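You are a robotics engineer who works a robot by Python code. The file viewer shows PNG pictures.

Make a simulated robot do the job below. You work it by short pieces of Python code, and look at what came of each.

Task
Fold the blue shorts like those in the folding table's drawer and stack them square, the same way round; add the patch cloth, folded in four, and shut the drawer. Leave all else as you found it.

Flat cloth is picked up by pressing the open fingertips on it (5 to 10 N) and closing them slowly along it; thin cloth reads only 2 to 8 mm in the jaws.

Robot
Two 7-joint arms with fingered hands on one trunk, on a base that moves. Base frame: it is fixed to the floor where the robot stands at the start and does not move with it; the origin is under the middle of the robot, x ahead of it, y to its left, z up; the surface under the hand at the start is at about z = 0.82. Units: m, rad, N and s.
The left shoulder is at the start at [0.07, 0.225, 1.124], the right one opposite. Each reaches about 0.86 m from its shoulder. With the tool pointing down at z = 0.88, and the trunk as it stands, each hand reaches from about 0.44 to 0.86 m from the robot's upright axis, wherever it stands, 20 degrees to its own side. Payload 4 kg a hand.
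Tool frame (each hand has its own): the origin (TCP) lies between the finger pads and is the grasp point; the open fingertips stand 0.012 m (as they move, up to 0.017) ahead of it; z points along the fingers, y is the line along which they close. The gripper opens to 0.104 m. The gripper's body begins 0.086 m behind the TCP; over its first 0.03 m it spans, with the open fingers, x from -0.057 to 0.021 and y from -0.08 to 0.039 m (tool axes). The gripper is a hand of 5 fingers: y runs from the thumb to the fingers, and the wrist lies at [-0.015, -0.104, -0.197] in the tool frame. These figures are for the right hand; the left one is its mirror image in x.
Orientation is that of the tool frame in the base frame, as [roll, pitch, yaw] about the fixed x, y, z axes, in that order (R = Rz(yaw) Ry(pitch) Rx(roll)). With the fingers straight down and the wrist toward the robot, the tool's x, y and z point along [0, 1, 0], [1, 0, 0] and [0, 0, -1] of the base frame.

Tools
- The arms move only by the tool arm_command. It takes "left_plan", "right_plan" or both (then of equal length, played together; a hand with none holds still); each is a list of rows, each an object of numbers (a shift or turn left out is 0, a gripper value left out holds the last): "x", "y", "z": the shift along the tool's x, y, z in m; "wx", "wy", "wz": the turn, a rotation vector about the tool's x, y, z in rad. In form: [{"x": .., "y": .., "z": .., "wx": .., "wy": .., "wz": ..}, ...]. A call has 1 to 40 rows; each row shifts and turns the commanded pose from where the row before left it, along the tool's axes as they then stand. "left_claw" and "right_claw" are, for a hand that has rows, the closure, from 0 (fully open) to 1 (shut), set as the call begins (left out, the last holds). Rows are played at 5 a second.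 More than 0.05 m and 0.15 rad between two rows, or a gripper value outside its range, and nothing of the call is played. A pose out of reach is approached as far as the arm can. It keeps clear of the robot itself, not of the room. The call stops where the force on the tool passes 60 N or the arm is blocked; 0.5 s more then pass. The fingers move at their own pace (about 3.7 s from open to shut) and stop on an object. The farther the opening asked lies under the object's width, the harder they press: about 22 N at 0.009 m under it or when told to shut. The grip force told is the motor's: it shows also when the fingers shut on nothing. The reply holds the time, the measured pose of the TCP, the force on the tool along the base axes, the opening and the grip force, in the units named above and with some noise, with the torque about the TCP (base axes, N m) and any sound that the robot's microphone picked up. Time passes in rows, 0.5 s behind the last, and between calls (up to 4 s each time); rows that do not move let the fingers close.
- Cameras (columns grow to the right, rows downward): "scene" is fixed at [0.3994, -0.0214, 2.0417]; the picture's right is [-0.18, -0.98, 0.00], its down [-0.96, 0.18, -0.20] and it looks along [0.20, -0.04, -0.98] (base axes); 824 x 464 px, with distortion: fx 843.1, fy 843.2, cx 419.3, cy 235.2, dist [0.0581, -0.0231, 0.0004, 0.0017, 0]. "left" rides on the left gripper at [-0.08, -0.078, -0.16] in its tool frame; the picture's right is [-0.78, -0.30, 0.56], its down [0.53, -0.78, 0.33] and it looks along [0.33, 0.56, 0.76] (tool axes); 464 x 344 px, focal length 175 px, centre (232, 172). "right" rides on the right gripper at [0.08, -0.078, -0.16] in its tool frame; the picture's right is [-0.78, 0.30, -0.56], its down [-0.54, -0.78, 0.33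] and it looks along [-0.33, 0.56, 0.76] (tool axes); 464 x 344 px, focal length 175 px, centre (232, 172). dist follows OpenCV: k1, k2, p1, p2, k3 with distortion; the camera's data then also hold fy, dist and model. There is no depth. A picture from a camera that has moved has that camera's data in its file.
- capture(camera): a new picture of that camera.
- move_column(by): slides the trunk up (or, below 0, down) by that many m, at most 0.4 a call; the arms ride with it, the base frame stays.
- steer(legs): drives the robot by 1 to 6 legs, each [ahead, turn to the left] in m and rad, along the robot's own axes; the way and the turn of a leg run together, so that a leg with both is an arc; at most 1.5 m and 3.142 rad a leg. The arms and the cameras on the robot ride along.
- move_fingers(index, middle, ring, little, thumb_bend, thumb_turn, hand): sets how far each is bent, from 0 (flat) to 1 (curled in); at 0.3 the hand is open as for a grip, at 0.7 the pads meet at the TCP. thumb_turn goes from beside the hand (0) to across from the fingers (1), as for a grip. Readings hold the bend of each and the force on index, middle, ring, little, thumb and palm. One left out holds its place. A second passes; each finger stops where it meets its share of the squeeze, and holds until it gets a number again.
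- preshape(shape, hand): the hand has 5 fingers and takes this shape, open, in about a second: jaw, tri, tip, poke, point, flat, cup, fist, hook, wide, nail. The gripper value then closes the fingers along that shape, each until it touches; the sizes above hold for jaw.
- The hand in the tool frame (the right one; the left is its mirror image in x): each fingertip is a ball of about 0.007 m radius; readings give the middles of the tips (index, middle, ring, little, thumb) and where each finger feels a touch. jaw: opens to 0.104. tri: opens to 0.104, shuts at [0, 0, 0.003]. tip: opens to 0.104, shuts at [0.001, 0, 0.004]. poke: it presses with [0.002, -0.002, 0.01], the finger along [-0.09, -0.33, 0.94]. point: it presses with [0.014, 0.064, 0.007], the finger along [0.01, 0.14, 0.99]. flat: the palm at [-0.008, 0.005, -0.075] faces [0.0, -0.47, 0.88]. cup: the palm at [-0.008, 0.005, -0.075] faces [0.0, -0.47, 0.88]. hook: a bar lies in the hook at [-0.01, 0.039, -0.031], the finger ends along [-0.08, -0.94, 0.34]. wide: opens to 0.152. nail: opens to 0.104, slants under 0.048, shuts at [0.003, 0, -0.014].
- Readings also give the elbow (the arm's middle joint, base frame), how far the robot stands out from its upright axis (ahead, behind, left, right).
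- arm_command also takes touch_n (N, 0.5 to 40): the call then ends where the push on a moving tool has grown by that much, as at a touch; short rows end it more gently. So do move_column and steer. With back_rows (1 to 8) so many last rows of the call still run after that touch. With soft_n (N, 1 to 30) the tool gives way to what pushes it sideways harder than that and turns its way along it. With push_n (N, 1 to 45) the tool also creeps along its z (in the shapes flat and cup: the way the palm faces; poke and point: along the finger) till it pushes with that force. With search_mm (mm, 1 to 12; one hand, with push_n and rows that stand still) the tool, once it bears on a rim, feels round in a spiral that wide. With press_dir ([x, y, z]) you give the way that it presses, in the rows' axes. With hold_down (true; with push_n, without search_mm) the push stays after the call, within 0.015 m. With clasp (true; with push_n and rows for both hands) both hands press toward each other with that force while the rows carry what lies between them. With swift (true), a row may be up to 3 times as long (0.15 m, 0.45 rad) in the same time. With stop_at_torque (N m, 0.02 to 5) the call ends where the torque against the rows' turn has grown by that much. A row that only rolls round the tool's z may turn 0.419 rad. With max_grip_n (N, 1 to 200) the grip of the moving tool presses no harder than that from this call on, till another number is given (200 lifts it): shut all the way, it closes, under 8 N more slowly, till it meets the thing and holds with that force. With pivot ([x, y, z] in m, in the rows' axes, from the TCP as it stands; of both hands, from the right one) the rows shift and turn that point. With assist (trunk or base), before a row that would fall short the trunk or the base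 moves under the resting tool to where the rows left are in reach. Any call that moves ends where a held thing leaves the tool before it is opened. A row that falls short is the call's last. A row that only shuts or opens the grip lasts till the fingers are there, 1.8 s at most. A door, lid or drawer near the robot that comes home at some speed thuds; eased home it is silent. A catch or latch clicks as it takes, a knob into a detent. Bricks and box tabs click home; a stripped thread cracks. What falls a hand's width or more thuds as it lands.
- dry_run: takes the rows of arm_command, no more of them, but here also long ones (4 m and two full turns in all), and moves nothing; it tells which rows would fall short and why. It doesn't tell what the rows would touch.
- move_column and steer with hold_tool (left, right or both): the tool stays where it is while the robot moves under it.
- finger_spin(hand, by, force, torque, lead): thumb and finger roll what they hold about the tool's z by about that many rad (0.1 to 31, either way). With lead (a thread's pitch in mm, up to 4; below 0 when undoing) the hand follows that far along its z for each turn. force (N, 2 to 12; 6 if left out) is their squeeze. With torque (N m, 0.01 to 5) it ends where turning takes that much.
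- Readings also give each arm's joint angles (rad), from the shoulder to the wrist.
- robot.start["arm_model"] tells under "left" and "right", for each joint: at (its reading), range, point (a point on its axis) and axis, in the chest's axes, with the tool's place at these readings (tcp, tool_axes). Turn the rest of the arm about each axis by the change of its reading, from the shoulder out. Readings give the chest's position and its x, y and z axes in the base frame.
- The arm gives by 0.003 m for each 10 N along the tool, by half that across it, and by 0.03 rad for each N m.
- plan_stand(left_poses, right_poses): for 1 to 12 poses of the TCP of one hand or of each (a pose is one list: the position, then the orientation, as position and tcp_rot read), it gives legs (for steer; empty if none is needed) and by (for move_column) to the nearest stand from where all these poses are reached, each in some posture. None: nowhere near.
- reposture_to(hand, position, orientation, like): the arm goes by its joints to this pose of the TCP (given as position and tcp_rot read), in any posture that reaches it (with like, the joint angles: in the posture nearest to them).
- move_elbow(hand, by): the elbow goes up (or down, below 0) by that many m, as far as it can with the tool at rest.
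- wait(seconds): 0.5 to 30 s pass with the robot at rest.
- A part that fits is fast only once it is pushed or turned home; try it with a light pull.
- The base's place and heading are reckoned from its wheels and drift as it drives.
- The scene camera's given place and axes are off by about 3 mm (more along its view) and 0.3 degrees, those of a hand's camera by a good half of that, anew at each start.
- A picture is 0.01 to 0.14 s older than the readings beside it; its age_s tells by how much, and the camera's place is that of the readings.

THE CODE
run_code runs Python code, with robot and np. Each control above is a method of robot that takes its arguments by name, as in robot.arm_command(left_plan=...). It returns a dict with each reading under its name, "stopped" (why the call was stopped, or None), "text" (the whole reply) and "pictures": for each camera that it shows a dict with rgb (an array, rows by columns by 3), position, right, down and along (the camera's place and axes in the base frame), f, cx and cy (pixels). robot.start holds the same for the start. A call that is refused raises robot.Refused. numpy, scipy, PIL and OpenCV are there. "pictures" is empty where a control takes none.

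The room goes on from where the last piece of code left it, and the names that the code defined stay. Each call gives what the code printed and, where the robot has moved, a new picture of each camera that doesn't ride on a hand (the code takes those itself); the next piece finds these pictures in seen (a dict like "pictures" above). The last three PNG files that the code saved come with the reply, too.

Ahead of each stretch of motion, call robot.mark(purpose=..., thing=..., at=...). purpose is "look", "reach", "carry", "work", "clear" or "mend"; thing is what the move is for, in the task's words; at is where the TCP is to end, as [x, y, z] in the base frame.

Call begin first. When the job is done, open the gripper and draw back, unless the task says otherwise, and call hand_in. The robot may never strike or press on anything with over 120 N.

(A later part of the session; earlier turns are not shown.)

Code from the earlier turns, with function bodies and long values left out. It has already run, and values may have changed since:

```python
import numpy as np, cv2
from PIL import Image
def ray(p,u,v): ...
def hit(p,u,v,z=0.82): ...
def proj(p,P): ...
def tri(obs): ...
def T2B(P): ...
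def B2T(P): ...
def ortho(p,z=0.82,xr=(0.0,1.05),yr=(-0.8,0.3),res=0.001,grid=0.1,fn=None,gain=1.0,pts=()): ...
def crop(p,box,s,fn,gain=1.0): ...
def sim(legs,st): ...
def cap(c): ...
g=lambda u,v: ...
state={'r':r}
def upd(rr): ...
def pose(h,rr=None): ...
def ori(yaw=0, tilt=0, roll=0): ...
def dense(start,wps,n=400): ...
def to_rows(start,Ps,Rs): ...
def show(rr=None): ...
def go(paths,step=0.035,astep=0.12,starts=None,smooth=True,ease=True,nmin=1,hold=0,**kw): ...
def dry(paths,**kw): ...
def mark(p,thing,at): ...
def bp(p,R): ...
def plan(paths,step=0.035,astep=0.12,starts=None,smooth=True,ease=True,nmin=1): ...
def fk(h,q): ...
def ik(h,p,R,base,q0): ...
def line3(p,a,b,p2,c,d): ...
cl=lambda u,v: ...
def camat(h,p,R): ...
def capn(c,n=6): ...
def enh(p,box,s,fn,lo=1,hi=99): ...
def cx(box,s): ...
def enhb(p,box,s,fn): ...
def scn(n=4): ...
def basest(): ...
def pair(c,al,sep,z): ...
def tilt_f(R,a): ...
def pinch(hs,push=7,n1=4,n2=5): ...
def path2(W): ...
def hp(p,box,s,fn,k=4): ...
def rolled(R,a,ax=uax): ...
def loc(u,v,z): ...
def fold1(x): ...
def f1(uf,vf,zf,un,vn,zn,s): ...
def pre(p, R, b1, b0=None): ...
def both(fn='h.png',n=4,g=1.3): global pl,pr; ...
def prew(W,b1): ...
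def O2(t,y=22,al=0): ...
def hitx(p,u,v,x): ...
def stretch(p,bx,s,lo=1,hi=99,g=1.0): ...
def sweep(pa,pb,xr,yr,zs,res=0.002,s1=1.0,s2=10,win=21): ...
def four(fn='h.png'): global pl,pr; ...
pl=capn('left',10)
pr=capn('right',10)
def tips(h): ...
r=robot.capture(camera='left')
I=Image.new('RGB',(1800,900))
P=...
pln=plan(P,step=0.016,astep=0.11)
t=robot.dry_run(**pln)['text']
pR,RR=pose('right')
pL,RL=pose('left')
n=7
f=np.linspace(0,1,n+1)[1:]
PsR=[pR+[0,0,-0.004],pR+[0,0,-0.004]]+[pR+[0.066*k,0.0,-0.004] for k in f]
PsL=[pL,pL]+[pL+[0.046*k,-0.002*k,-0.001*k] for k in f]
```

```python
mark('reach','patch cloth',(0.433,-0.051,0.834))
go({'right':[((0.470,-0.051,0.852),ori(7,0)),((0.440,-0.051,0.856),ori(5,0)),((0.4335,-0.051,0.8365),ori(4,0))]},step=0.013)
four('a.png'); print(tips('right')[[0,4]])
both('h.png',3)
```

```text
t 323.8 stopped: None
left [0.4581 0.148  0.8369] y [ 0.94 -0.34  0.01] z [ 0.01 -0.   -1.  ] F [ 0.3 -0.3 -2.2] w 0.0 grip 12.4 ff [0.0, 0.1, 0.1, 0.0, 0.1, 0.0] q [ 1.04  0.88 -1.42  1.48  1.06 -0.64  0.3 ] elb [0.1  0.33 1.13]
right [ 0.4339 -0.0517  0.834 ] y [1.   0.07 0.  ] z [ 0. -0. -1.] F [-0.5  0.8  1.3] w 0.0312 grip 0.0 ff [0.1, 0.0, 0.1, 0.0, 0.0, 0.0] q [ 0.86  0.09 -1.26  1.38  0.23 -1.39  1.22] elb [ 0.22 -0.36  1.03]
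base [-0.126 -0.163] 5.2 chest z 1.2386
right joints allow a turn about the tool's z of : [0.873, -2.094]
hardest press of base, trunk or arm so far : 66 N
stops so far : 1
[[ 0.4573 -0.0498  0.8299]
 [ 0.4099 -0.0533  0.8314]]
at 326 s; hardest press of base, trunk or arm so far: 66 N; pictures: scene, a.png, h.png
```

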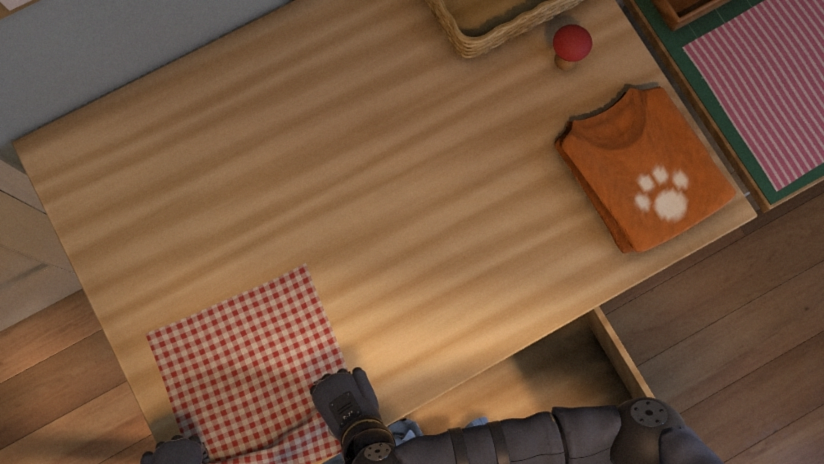

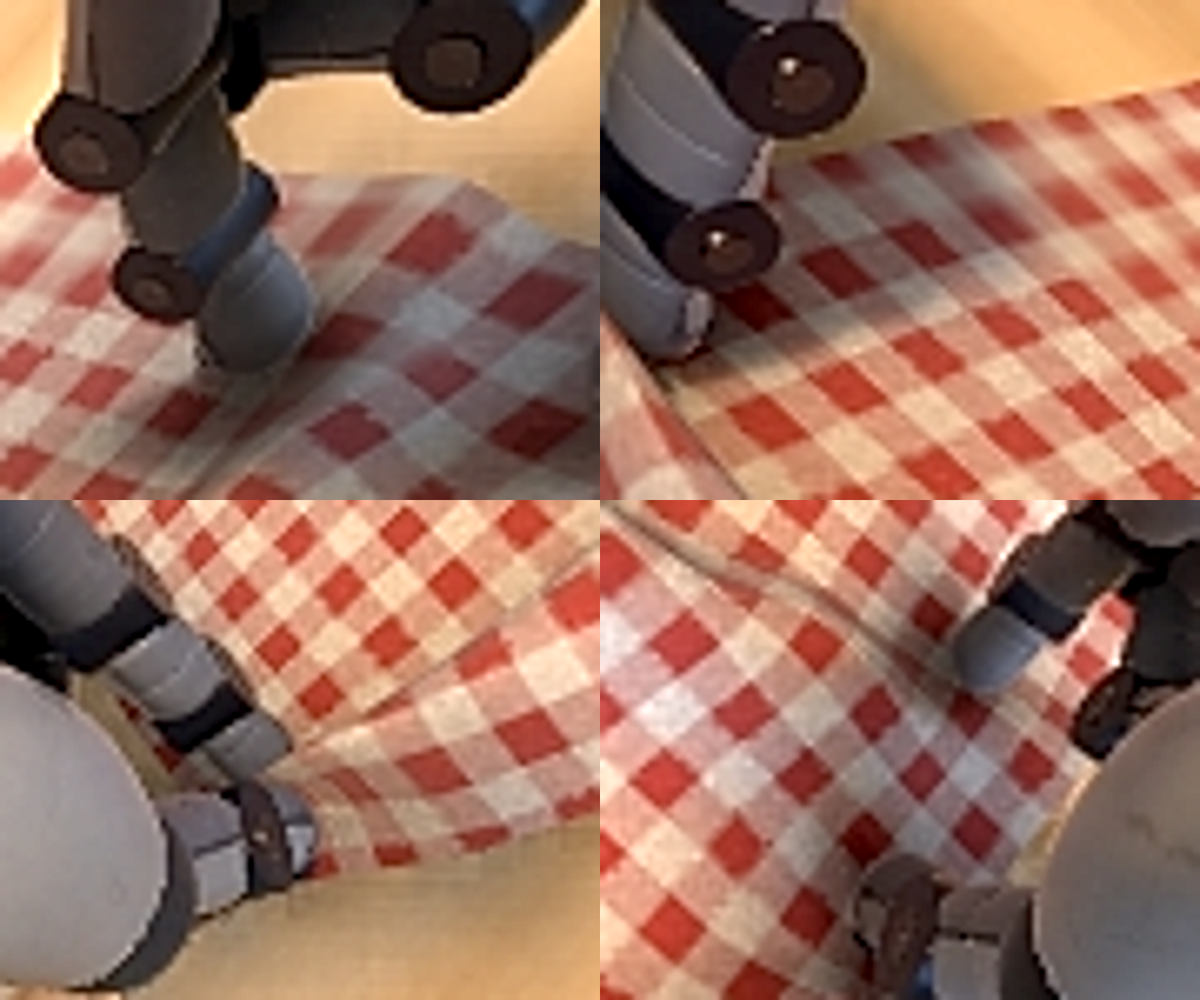

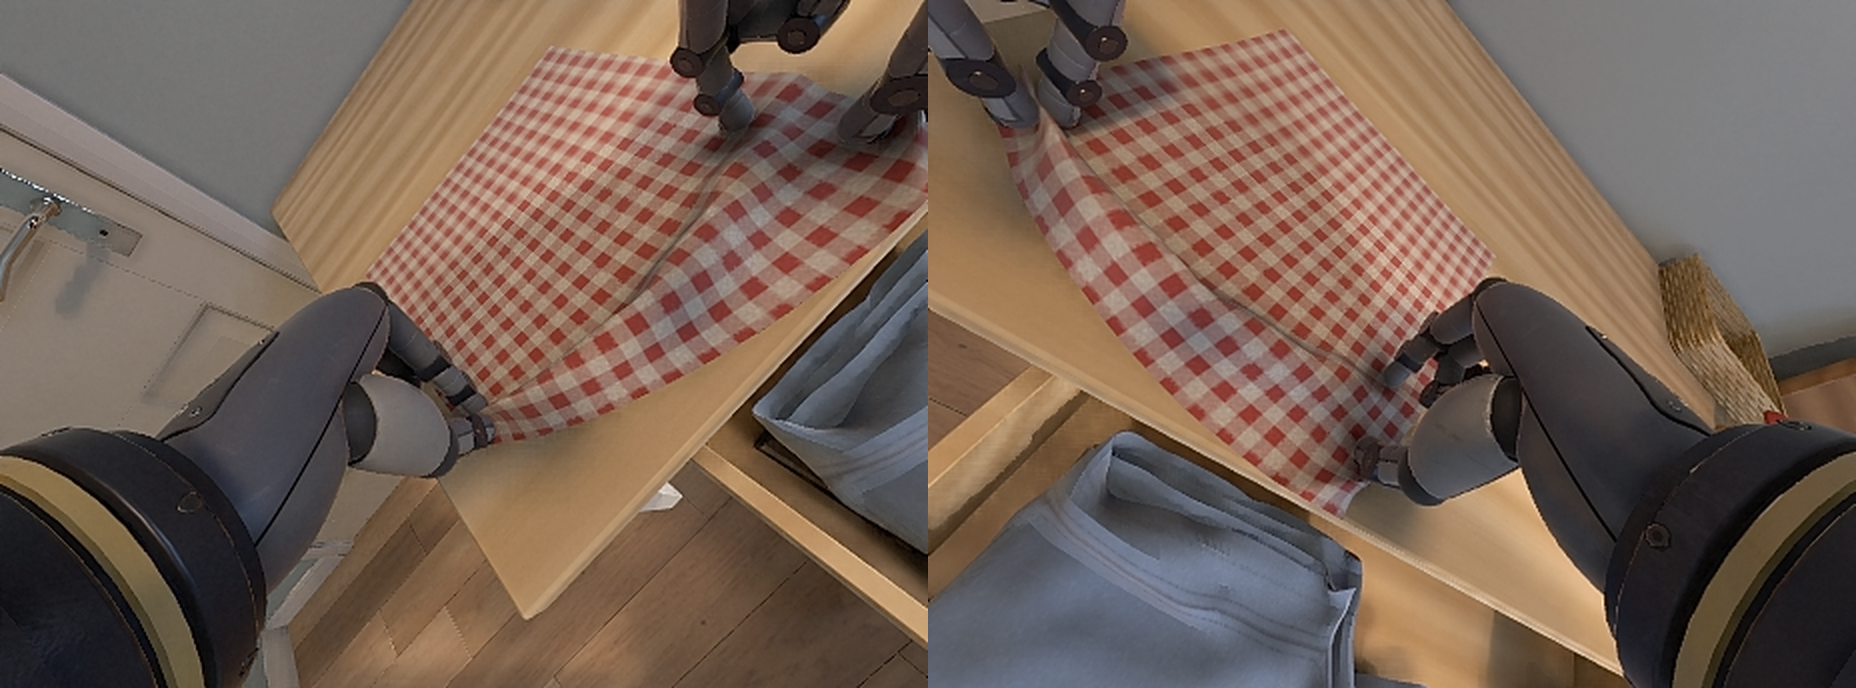

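```python
pr=capn('right',8); pl=capn('left',8)
ortho(pr,0.823,(0.35,0.51),(-0.12,0.22),0.0003,0.02,'b.png',1.3)
ortho(pl,0.823,(0.35,0.51),(-0.12,0.22),0.0003,0.02,'a.png',1.3)
```

```text
at 331 s; hardest press of base, trunk or arm so far: 66 N; pictures: b.png, a.png
```

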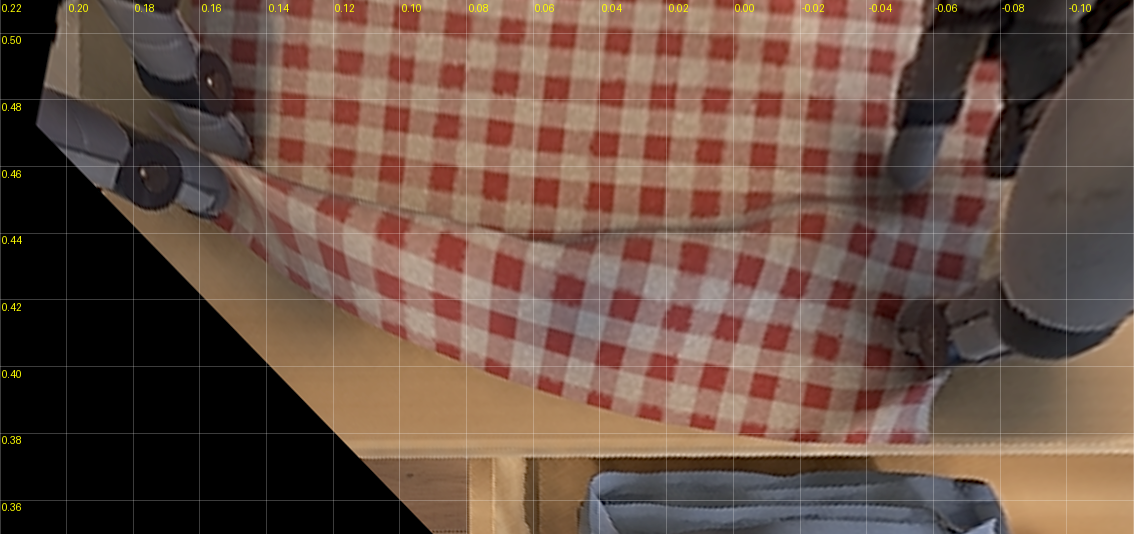

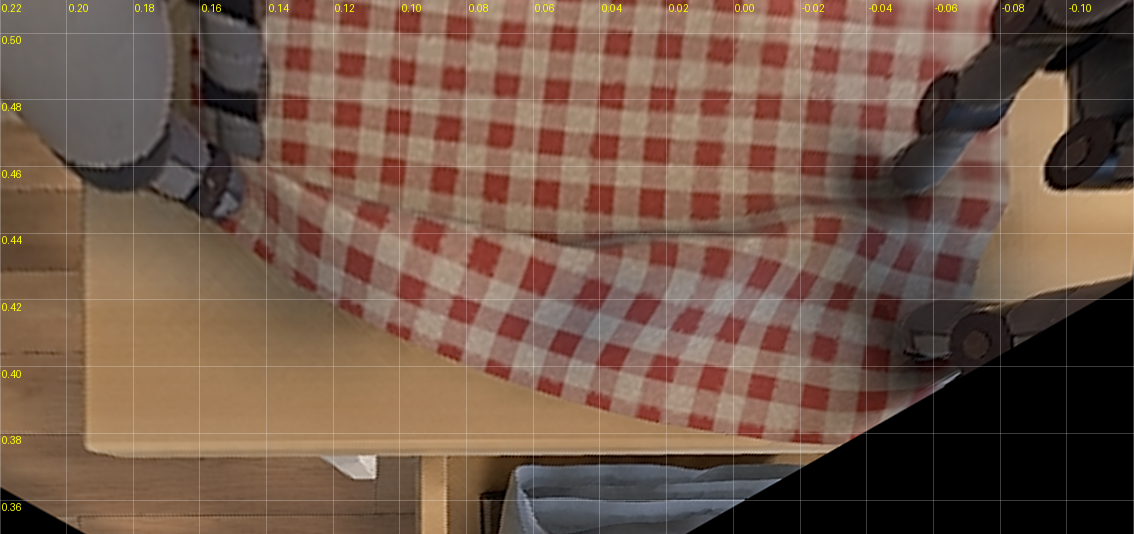

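```python
mark('reach','patch cloth',(0.407,-0.047,0.833))
go({'right':[((0.430,-0.051,0.848),ori(4,0)),((0.412,-0.048,0.850),ori(2,0)),((0.4075,-0.047,0.835),ori(2,0))]},step=0.012,right_claw=0.74)
print(tips('right')[[0,4]])
ortho(capn('right',3),0.823,(0.35,0.51),(-0.12,0.22),0.0003,0.02,'b.png',1.3)
```

```text
t 332.4 stopped: None
left [0.4581 0.1479 0.837 ] y [ 0.94 -0.34  0.02] z [ 0.02 -0.   -1.  ] F [ 0.4  0.1 -0.8] w 0.0 grip 12.7 ff [0.1, 0.0, 0.0, 0.0, 0.0, 0.0] q [ 1.04  0.88 -1.42  1.48  1.06 -0.64  0.3 ] elb [0.1  0.33 1.13]
right [ 0.4071 -0.0463  0.8352] y [1.   0.04 0.  ] z [ 0.    0.01 -1.  ] F [-0.2 -1.2  1.2] w 0.026 grip 0.1 ff [0.1, 0.0, 0.1, 0.0, 0.1, 0.0] q [ 0.84  0.09 -1.29  1.46  0.2  -1.46  1.3 ] elb [ 0.21 -0.36  1.02]
base [-0.126 -0.163] 5.2 chest z 1.2377
right joints allow a turn about the tool's z of : [0.873, -2.443]
hardest press of base, trunk or arm so far : 66 N
stops so far : 1
[[ 0.4267 -0.044   0.8314]
 [ 0.3861 -0.0469  0.8325]]
at 333 s; hardest press of base, trunk or arm so far: 66 N; pictures: scene, b.png
```

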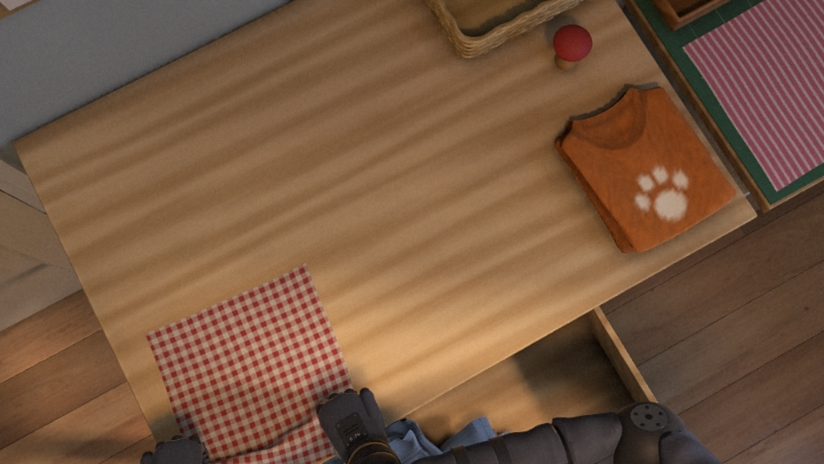

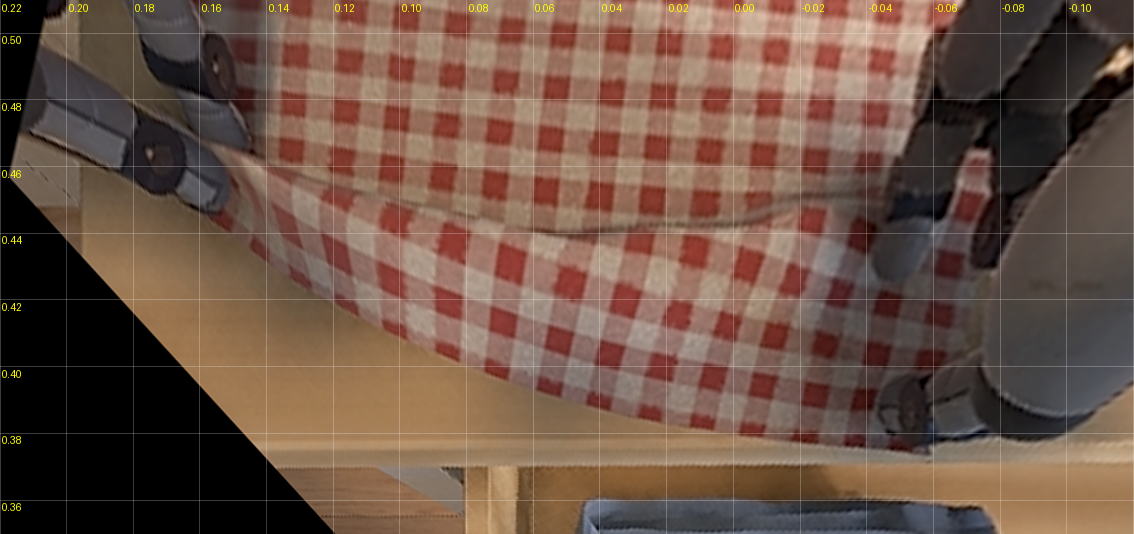

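```python
z=[dict(x=0)]
upd(robot.arm_command(right_plan=z*4,push_n=6.5)); print(pose('right')[0].round(4),state['r']['right_ft_force'])
upd(robot.arm_command(right_plan=z*8,right_claw=1.0,push_n=6.5,max_grip_n=7)); show()
print(state['r']['right_fingertips'])
pl=capn('left',4); pr=capn('right',4)
I=Image.new('RGB',(1800,900))
I.paste(stretch(pl,(364,20,464,120),9,g=1.5),(0,0)); I.paste(stretch(pr,(170,155,270,255),9,g=1.5),(900,0)); I.save('a.png')
```

```text
[ 0.4075 -0.0466  0.8323] [0.4, -1.4, 4.5]
t 340.6 stopped: None
left [0.4575 0.148  0.8372] y [ 0.94 -0.34  0.02] z [ 0.02 -0.   -1.  ] F [ 0.9  0.6 -0.5] w 0.0 grip 12.0 ff [0.1, 0.1, 0.1, 0.0, 0.1, 0.0] q [ 1.04  0.88 -1.42  1.48  1.06 -0.64  0.3 ] elb [0.1  0.33 1.13]
right [ 0.4069 -0.0459  0.8315] y [1.   0.04 0.  ] z [ 0.    0.01 -1.  ] F [-1.4  0.   7.3] w 0.0096 grip 7.3 ff [0.0, 0.0, 0.0, 0.1, 0.0, 0.0] q [ 0.83  0.09 -1.29  1.46  0.2  -1.45  1.3 ] elb [ 0.21 -0.36  1.02]
base [-0.126 -0.163] 5.2 chest z 1.2377
left_mean force : [0.68, 0.92, -0.38]
right_mean force : [-0.76, -0.59, 6.83]
right joints allow a turn about the tool's z of : [0.873, -2.443]
hardest press of base, trunk or arm so far : 66 N
stops so far : 1
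[[0.0024, 0.0066, 0.0014], [-0.0083, -0.0022, -0.0594], [-0.0247, -0.0055, -0.0654], [-0.0373, -0.0062, -0.0708], [-0.0003, -0.0089, 0.0019]]
at 341 s; hardest press of base, trunk or arm so far: 66 N; pictures: scene, a.png
```

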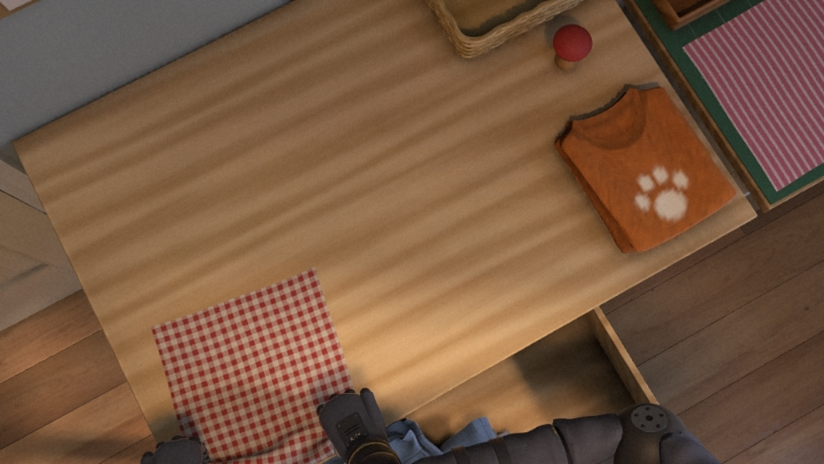

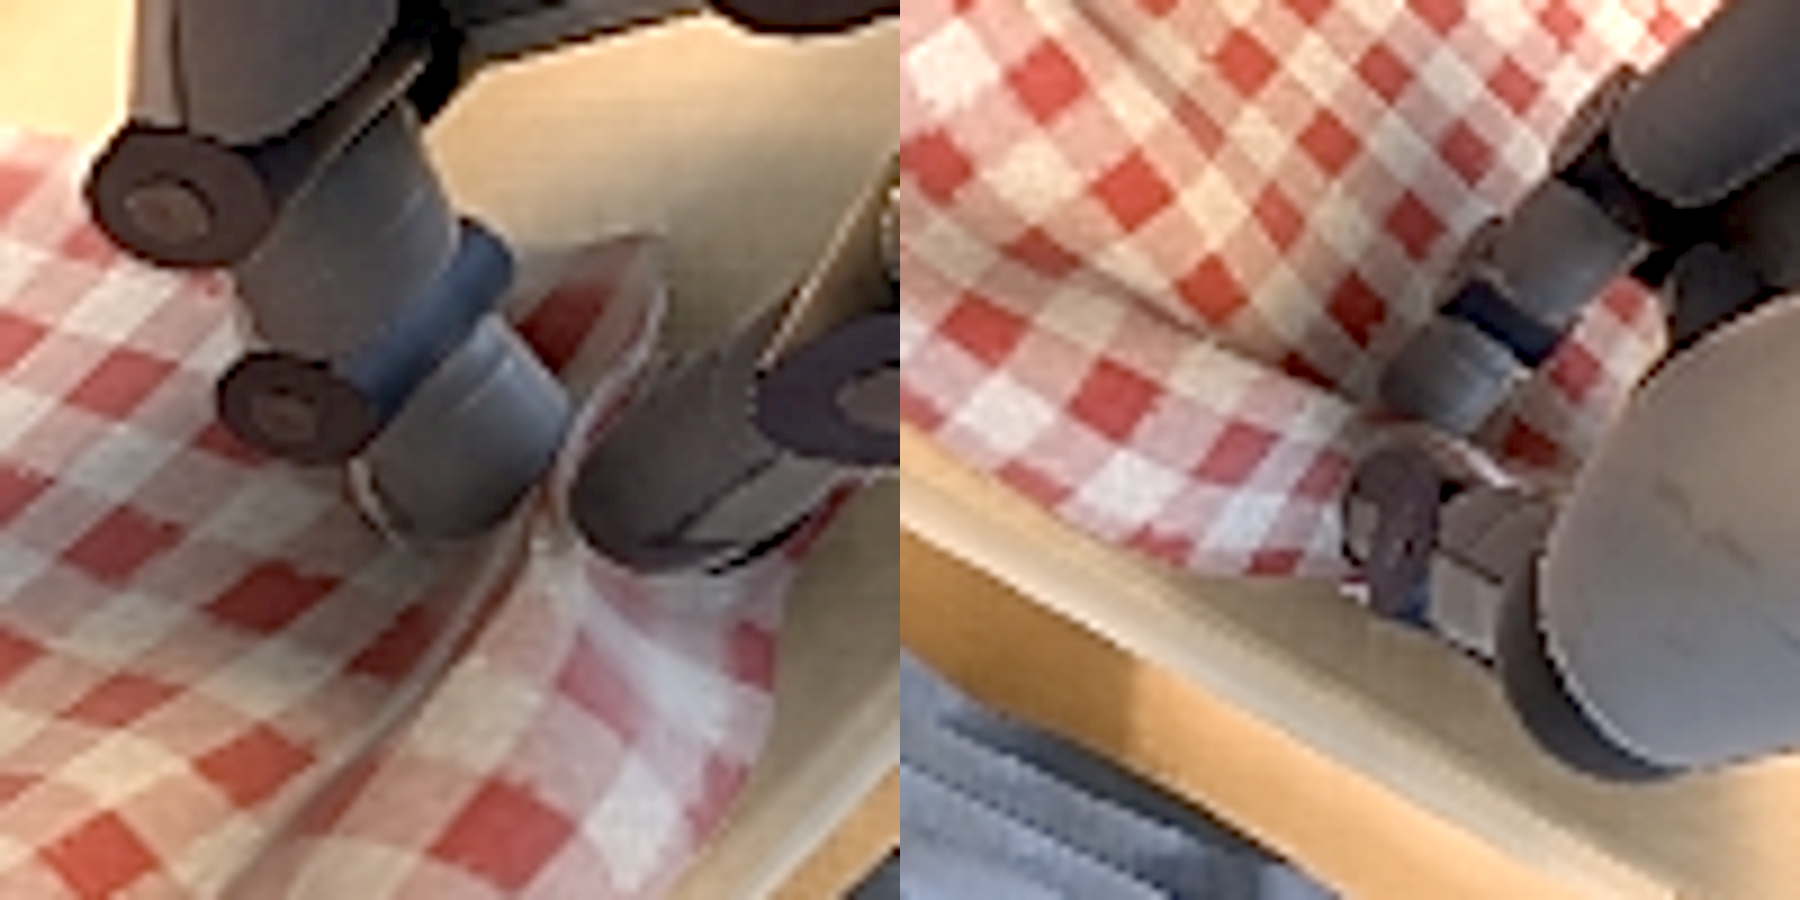

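```python
mark('work','patch cloth',(0.325,0.047,0.865))
go({'left':[((0.445,0.149,0.85),ori(-18,1)),((0.405,0.151,0.858),ori(-15,0))],'right':[((0.406,-0.047,0.848),ori(4,0)),((0.395,-0.052,0.860),ori(8,0))]},step=0.014)
print(state['r']['left_fingertips'][::4],state['r']['right_fingertips'][::4])
both('h.png',2)
```

```text
t 342.8 stopped: None
left [0.4056 0.1516 0.8576] y [ 0.96 -0.27  0.  ] z [ 0.  0. -1.] F [ 2.6  0.3 -1.5] w 0.0 grip 11.8 ff [0.1, 0.0, 0.0, 0.0, 0.0, 0.0] q [ 0.99  1.03 -1.38  1.75  0.89 -0.74  0.56] elb [0.06 0.36 1.14]
right [ 0.3959 -0.0524  0.8575] y [ 0.99  0.14 -0.  ] z [-0. -0. -1.] F [-0.  -0.1 -0.9] w 0.01 grip 7.0 ff [0.0, 0.0, 0.0, 0.0, 0.1, 0.1] q [ 0.85  0.14 -1.27  1.58  0.25 -1.49  1.21] elb [ 0.22 -0.38  1.02]
base [-0.126 -0.163] 5.2 chest z 1.2376
left joints allow a turn about the tool's z of : [2.967, -2.793]
right joints allow a turn about the tool's z of : [1.396, -2.618]
hardest press of base, trunk or arm so far : 66 N
stops so far : 1
[[-0.002, 0.0039, 0.0038], [0.0009, -0.0103, 0.0034]] [[0.0024, 0.0066, 0.0014], [-0.0003, -0.0089, 0.0019]]
at 343 s; hardest press of base, trunk or arm so far: 66 N; pictures: scene, h.png
```

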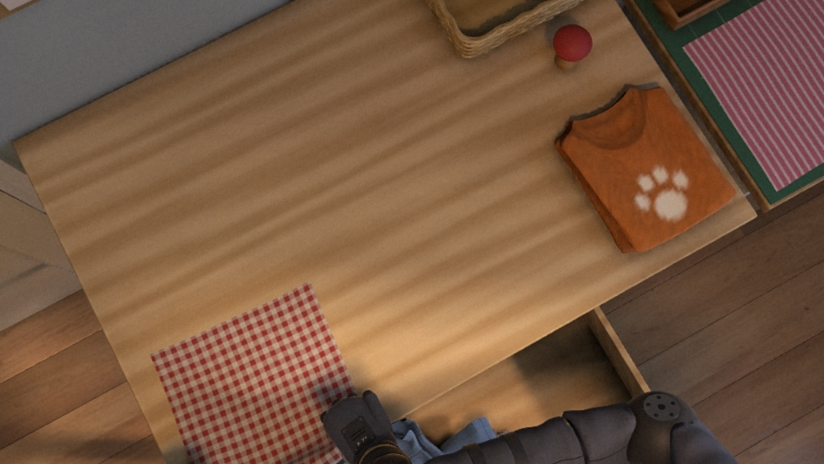

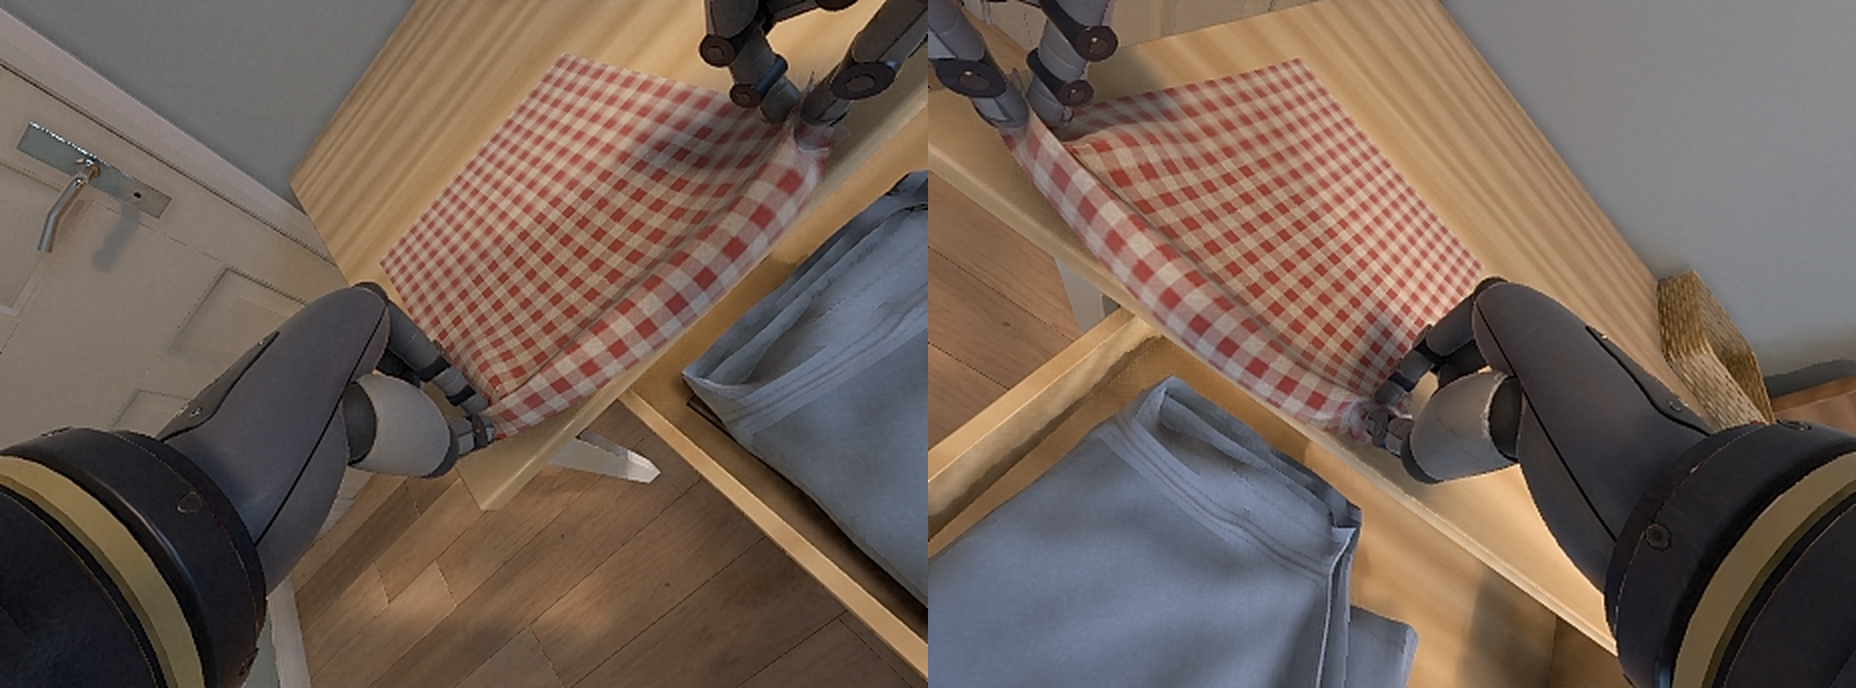

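```python
ps=scn(3)
fl=B2T(hit(ps,151.5,354,0.821)); fr=B2T(hit(ps,310,283.5,0.821)); print(fl,fr)
pL,RL=pose('left'); pR,RR=pose('right')
dl=fl[0]-0.560; dr=fr[0]-0.560; print(dl,dr)
mark('work','patch cloth',(pL[0]-dl,0.15,0.86))
go({'left':[((pL[0]-dl+0.002,0.150,0.860),ori(-15,0))],'right':[((pR[0]-dr-0.002,-0.056,0.860),ori(12,0))]},step=0.015)
ps=scn(4); ortho(ps,0.821,(0.30,0.66),(-0.15,0.22),0.0005,0.05,'o.png',1.3)
both('h.png',3)
ortho(pl,0.821,(0.33,0.62),(-0.12,0.22),0.0004,0.02,'a.png',1.3)
```

```text
[0.63236037 0.14087842 0.821     ] [ 0.61227955 -0.10340883  0.821     ]
0.07236036814011437 0.05227954604237939
t 349.0 stopped: None
left [0.3347 0.1497 0.8602] y [ 0.97 -0.26  0.  ] z [ 0.  0. -1.] F [ 2.   1.3 -3.1] w 0.0 grip 11.8 ff [0.0, 0.0, 0.0, 0.0, 0.0, 0.0] q [ 0.91  1.19 -1.39  2.    0.72 -0.74  0.74] elb [0.01 0.38 1.15]
right [ 0.3416 -0.0562  0.8594] y [0.98 0.21 0.  ] z [ 0. -0. -1.] F [ 1.6  0.5 -0.8] w 0.01 grip 7.1 ff [0.0, 0.0, 0.0, 0.1, 0.0, 0.0] q [ 0.81  0.19 -1.33  1.77  0.22 -1.55  1.24] elb [ 0.21 -0.4   1.01]
base [-0.126 -0.163] 5.2 chest z 1.2381
left joints allow a turn about the tool's z of : [3.491, -2.443]
right joints allow a turn about the tool's z of : [1.92, -3.84]
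hardest press of base, trunk or arm so far : 66 N
stops so far : 1
at 350 s; hardest press of base, trunk or arm so far: 66 N; pictures: scene, o.png, h.png, a.png
```

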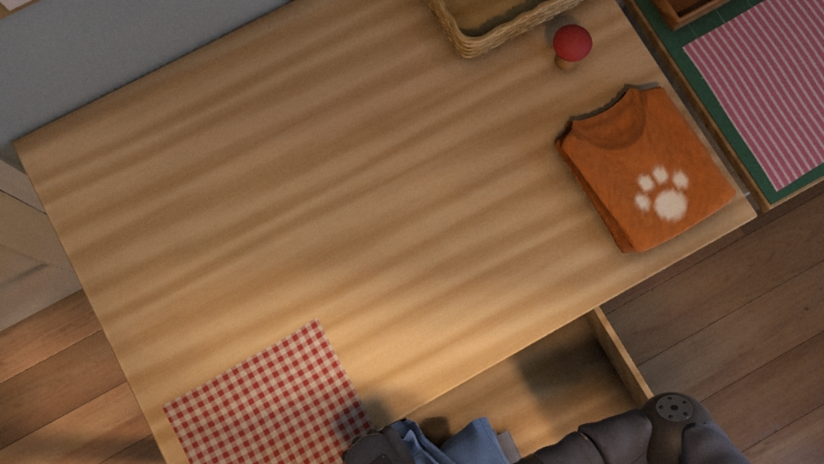

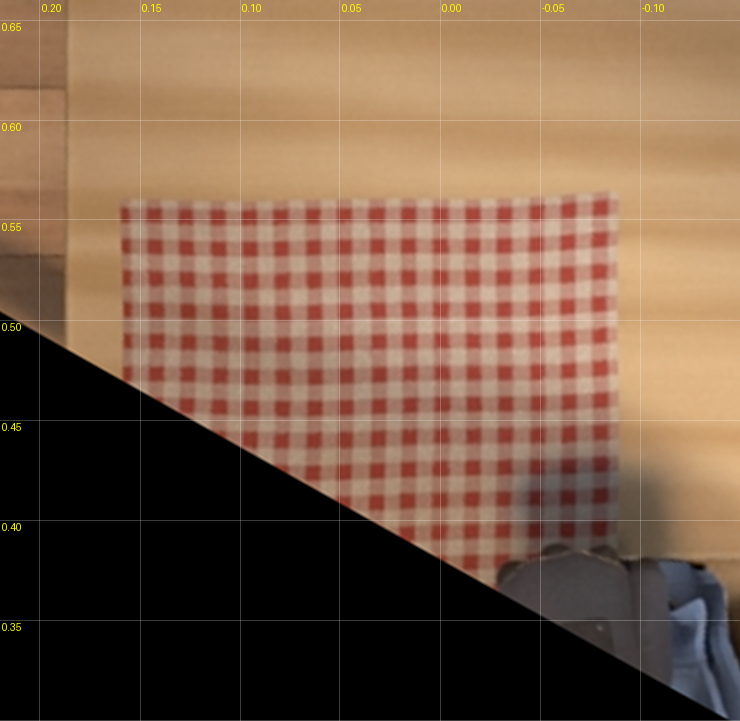

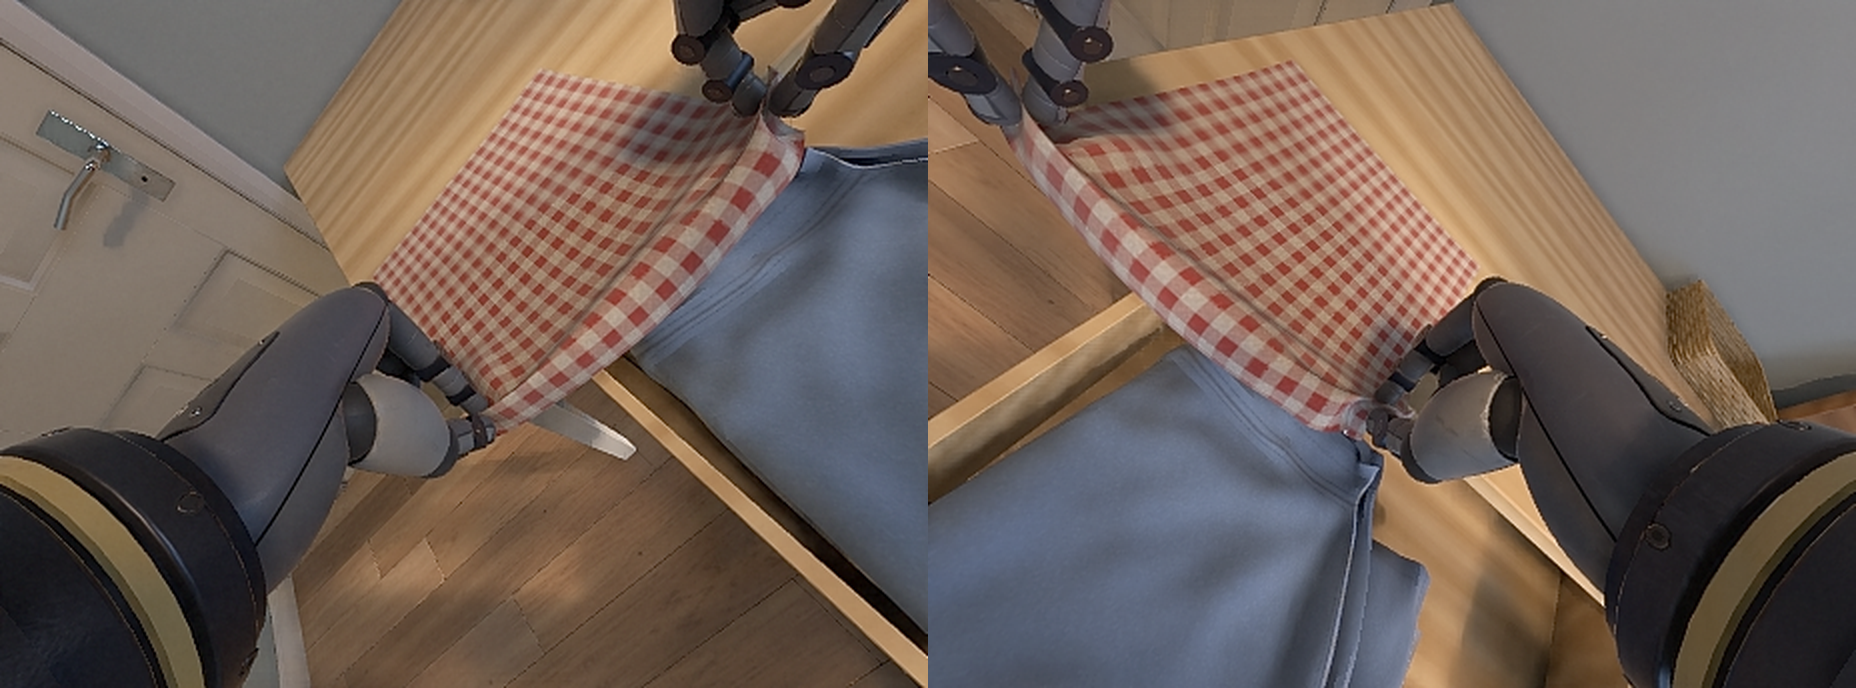

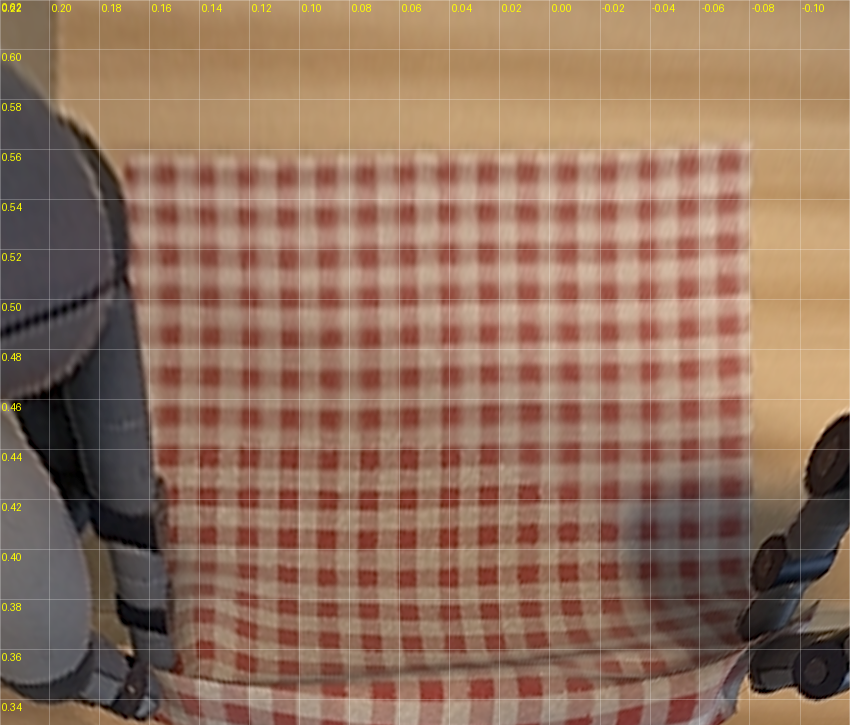

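```python
yl,yr=0.1495,-0.0585
def wp(x,z,t,dx=0.004): return ((x-dx/2,yl,z),ori(-14,t)),((x+dx/2,yr,z),ori(12,t))
W=[wp(0.368,0.897,-1,0.006),wp(0.42,0.913,-4),wp(0.468,0.895,-7),wp(0.497,0.866,-9),wp(0.510,0.848,-10)]
P={'left':[w[0] for w in W],'right':[w[1] for w in W]}
pln=plan(P,step=0.016); t=robot.dry_run(**pln)['text']; print(len(pln['right_plan']),t.split('left fingertips')[0])
if t.startswith('every'):
    mark('work','patch cloth',(0.51,0.045,0.848))
    go(P,step=0.016)
ps=scn(4); ortho(ps,0.823,(0.30,0.66),(-0.15,0.22),0.0005,0.05,'o.png',1.3)
both('h.png',3)
ortho(pl,0.824,(0.36,0.62),(-0.12,0.22),0.0004,0.02,'a.png',1.3)
```

```text
15 every row is in reach

t 357.9 stopped: None
left [0.5084 0.1497 0.8471] y [ 0.96 -0.23 -0.18] z [-0.17  0.04 -0.98] F [1.7 0.8 1. ] w 0.0 grip 11.8 ff [0.1, 0.0, 0.0, 0.1, 0.0, 0.0] q [ 1.13  0.65 -1.36  1.13  1.19 -0.91  0.19] elb [0.16 0.28 1.13]
right [ 0.512  -0.0584  0.8486] y [ 0.96  0.2  -0.17] z [-0.17 -0.03 -0.98] F [0.1 0.1 0.9] w 0.01 grip 6.9 ff [0.1, 0.0, 0.0, 0.0, 0.1, 0.0] q [ 1.03 -0.03 -1.13  0.93  0.56 -1.21  0.77] elb [ 0.25 -0.32  1.08]
base [-0.126 -0.163] 5.2 chest z 1.2389
left joints allow a turn about the tool's z of : [0.873, -1.745]
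right joints allow a turn about the tool's z of : [0.698, -1.047]
hardest press of base, trunk or arm so far : 66 N
stops so far : 1
at 359 s; hardest press of base, trunk or arm so far: 66 N; pictures: scene, o.png, h.png, a.png
```

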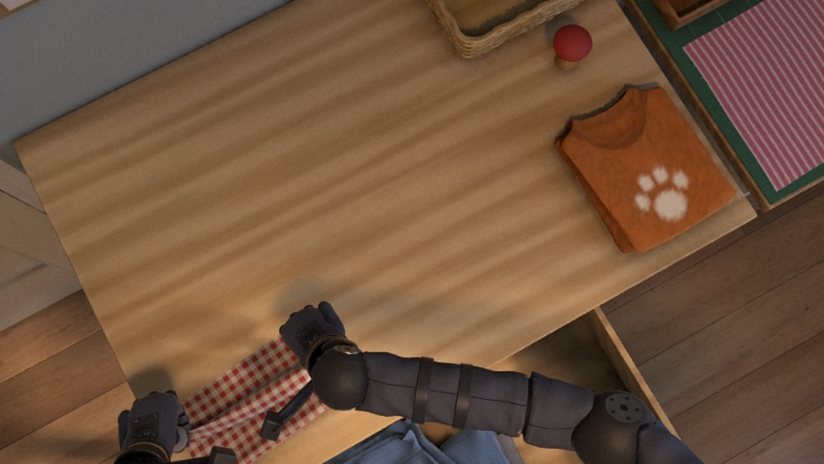

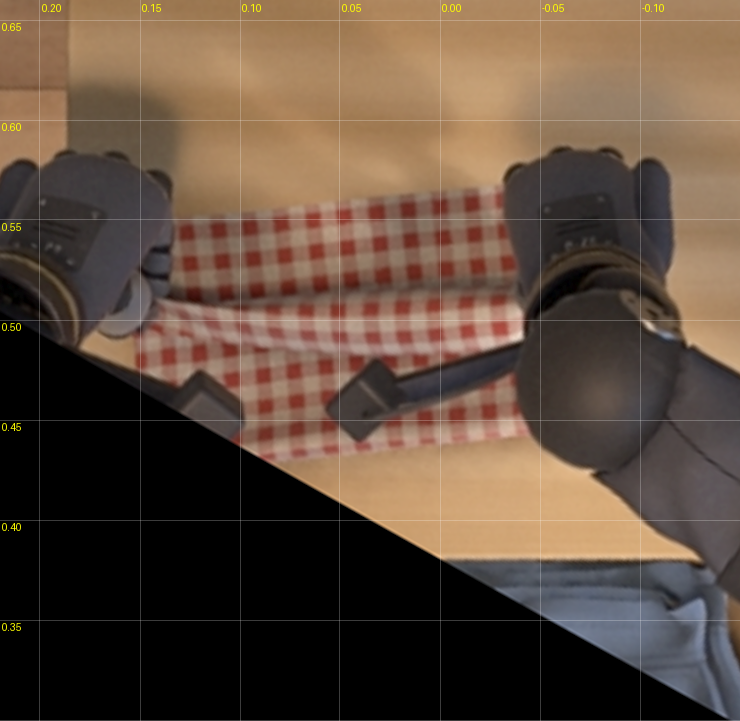

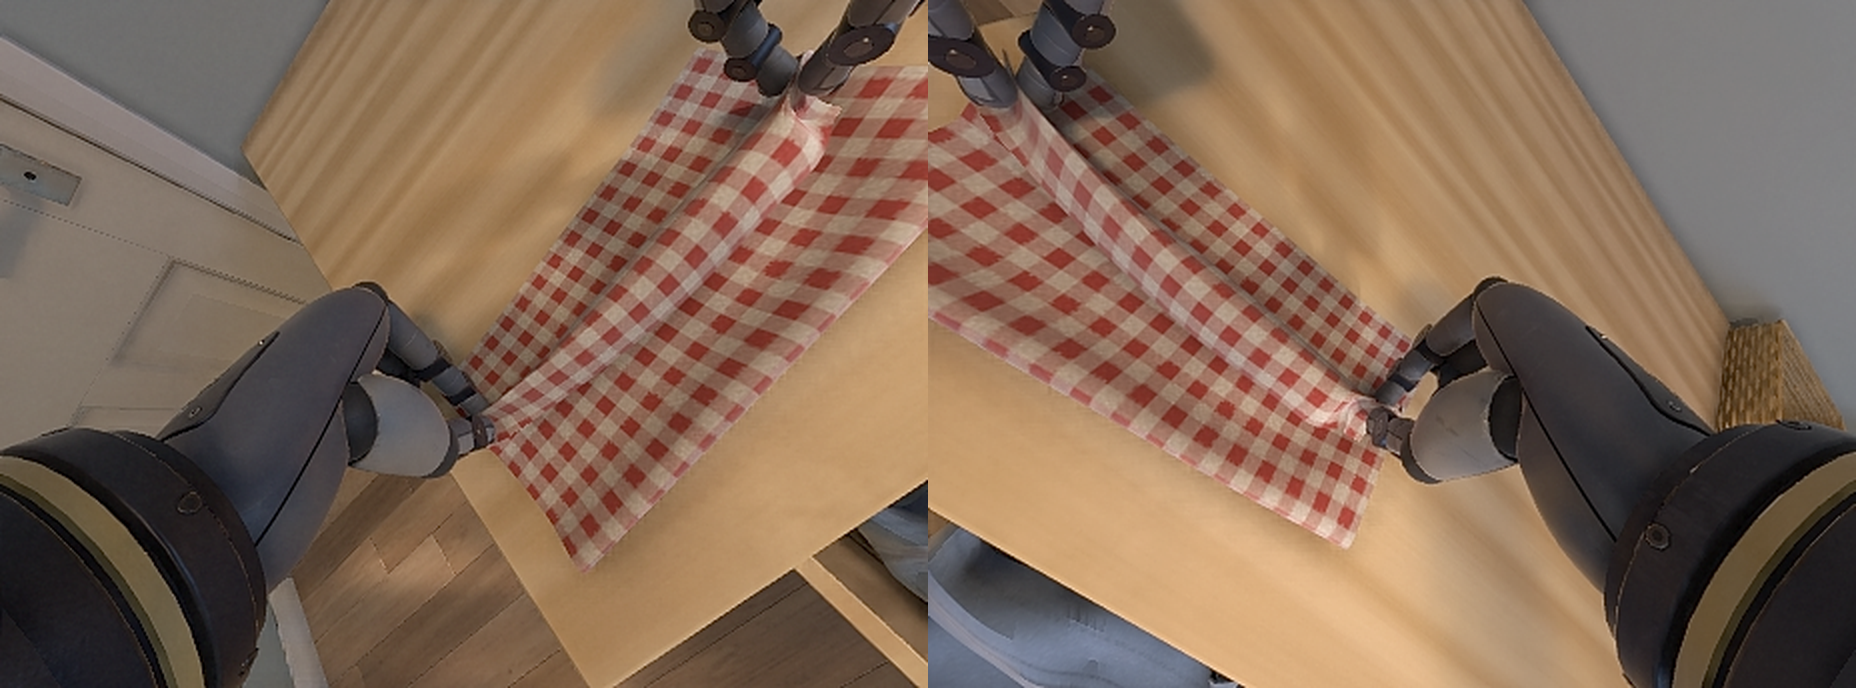

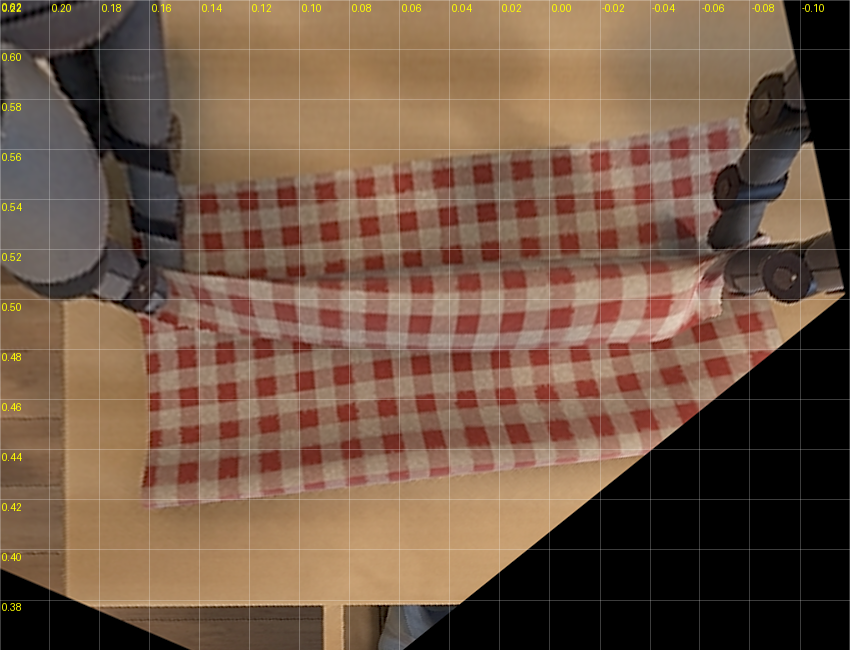

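```python
mark('work','patch cloth',(0.515,0.045,0.841))
go({'left':[((0.504,0.1495,0.841),ori(-12,-11))],'right':[((0.528,-0.0575,0.841),ori(14,-11))]},step=0.008)
mark('clear','patch cloth',(0.517,0.045,0.842))
go({'left':[((0.506,0.1495,0.842),ori(-12,-11))],'right':[((0.530,-0.0575,0.842),ori(14,-11))]},nmin=2,hold=4,left_claw=0.68,right_claw=0.68)
both('h.png',3)
ortho(pl,0.824,(0.36,0.62),(-0.12,0.22),0.0004,0.02,'a.png',1.3)
```

```text
t 360.6 stopped: None
left [0.5037 0.1497 0.841 ] y [ 0.96 -0.21 -0.19] z [-0.18  0.03 -0.98] F [2.5 1.5 0. ] w 0.0 grip 12.1 ff [0.0, 0.0, 0.0, 0.0, 0.1, 0.0] q [ 1.13  0.65 -1.36  1.14  1.18 -0.92  0.22] elb [0.16 0.28 1.12]
right [ 0.5276 -0.0577  0.8406] y [ 0.95  0.24 -0.19] z [-0.18 -0.05 -0.98] F [ 0.3 -0.7 -1.1] w 0.01 grip 6.9 ff [0.0, 0.0, 0.1, 0.0, 0.1, 0.0] q [ 1.1  -0.06 -1.24  0.77  0.71 -1.11  0.7 ] elb [ 0.26 -0.31  1.1 ]
base [-0.126 -0.163] 5.2 chest z 1.2377
left joints allow a turn about the tool's z of : [0.873, -1.745]
right joints allow a turn about the tool's z of : [0.524, -0.698]
hardest press of base, trunk or arm so far : 66 N
stops so far : 1
t 362.1 stopped: None
left [0.5056 0.1488 0.8416] y [ 0.96 -0.21 -0.2 ] z [-0.19  0.04 -0.98] F [ 1.2  2.  -2.2] w 0.0336 grip 0.0 ff [0.0, 0.0, 0.0, 0.0, 0.0, 0.0] q [ 1.15  0.64 -1.4   1.13  1.21 -0.92  0.22] elb [0.16 0.28 1.13]
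right [ 0.5308 -0.0575  0.842 ] y [ 0.95  0.23 -0.19] z [-0.18 -0.05 -0.98] F [ 1.3 -0.3 -0.7] w 0.0328 grip 0.0 ff [0.1, 0.0, 0.0, 0.0, 0.0, 0.0] q [ 1.14 -0.06 -1.31  0.74  0.77 -1.09  0.72] elb [ 0.26 -0.31  1.1 ]
base [-0.126 -0.163] 5.2 chest z 1.2373
left_mean force : [0.42, 2.27, -2.06]
right_mean force : [1.18, 0.04, -0.8]
left joints allow a turn about the tool's z of : [0.873, -1.745]
right joints allow a turn about the tool's z of : [0.524, -0.698]
hardest press of base, trunk or arm so far : 66 N
stops so far : 1
at 362 s; hardest press of base, trunk or arm so far: 66 N; pictures: scene, h.png, a.png
```

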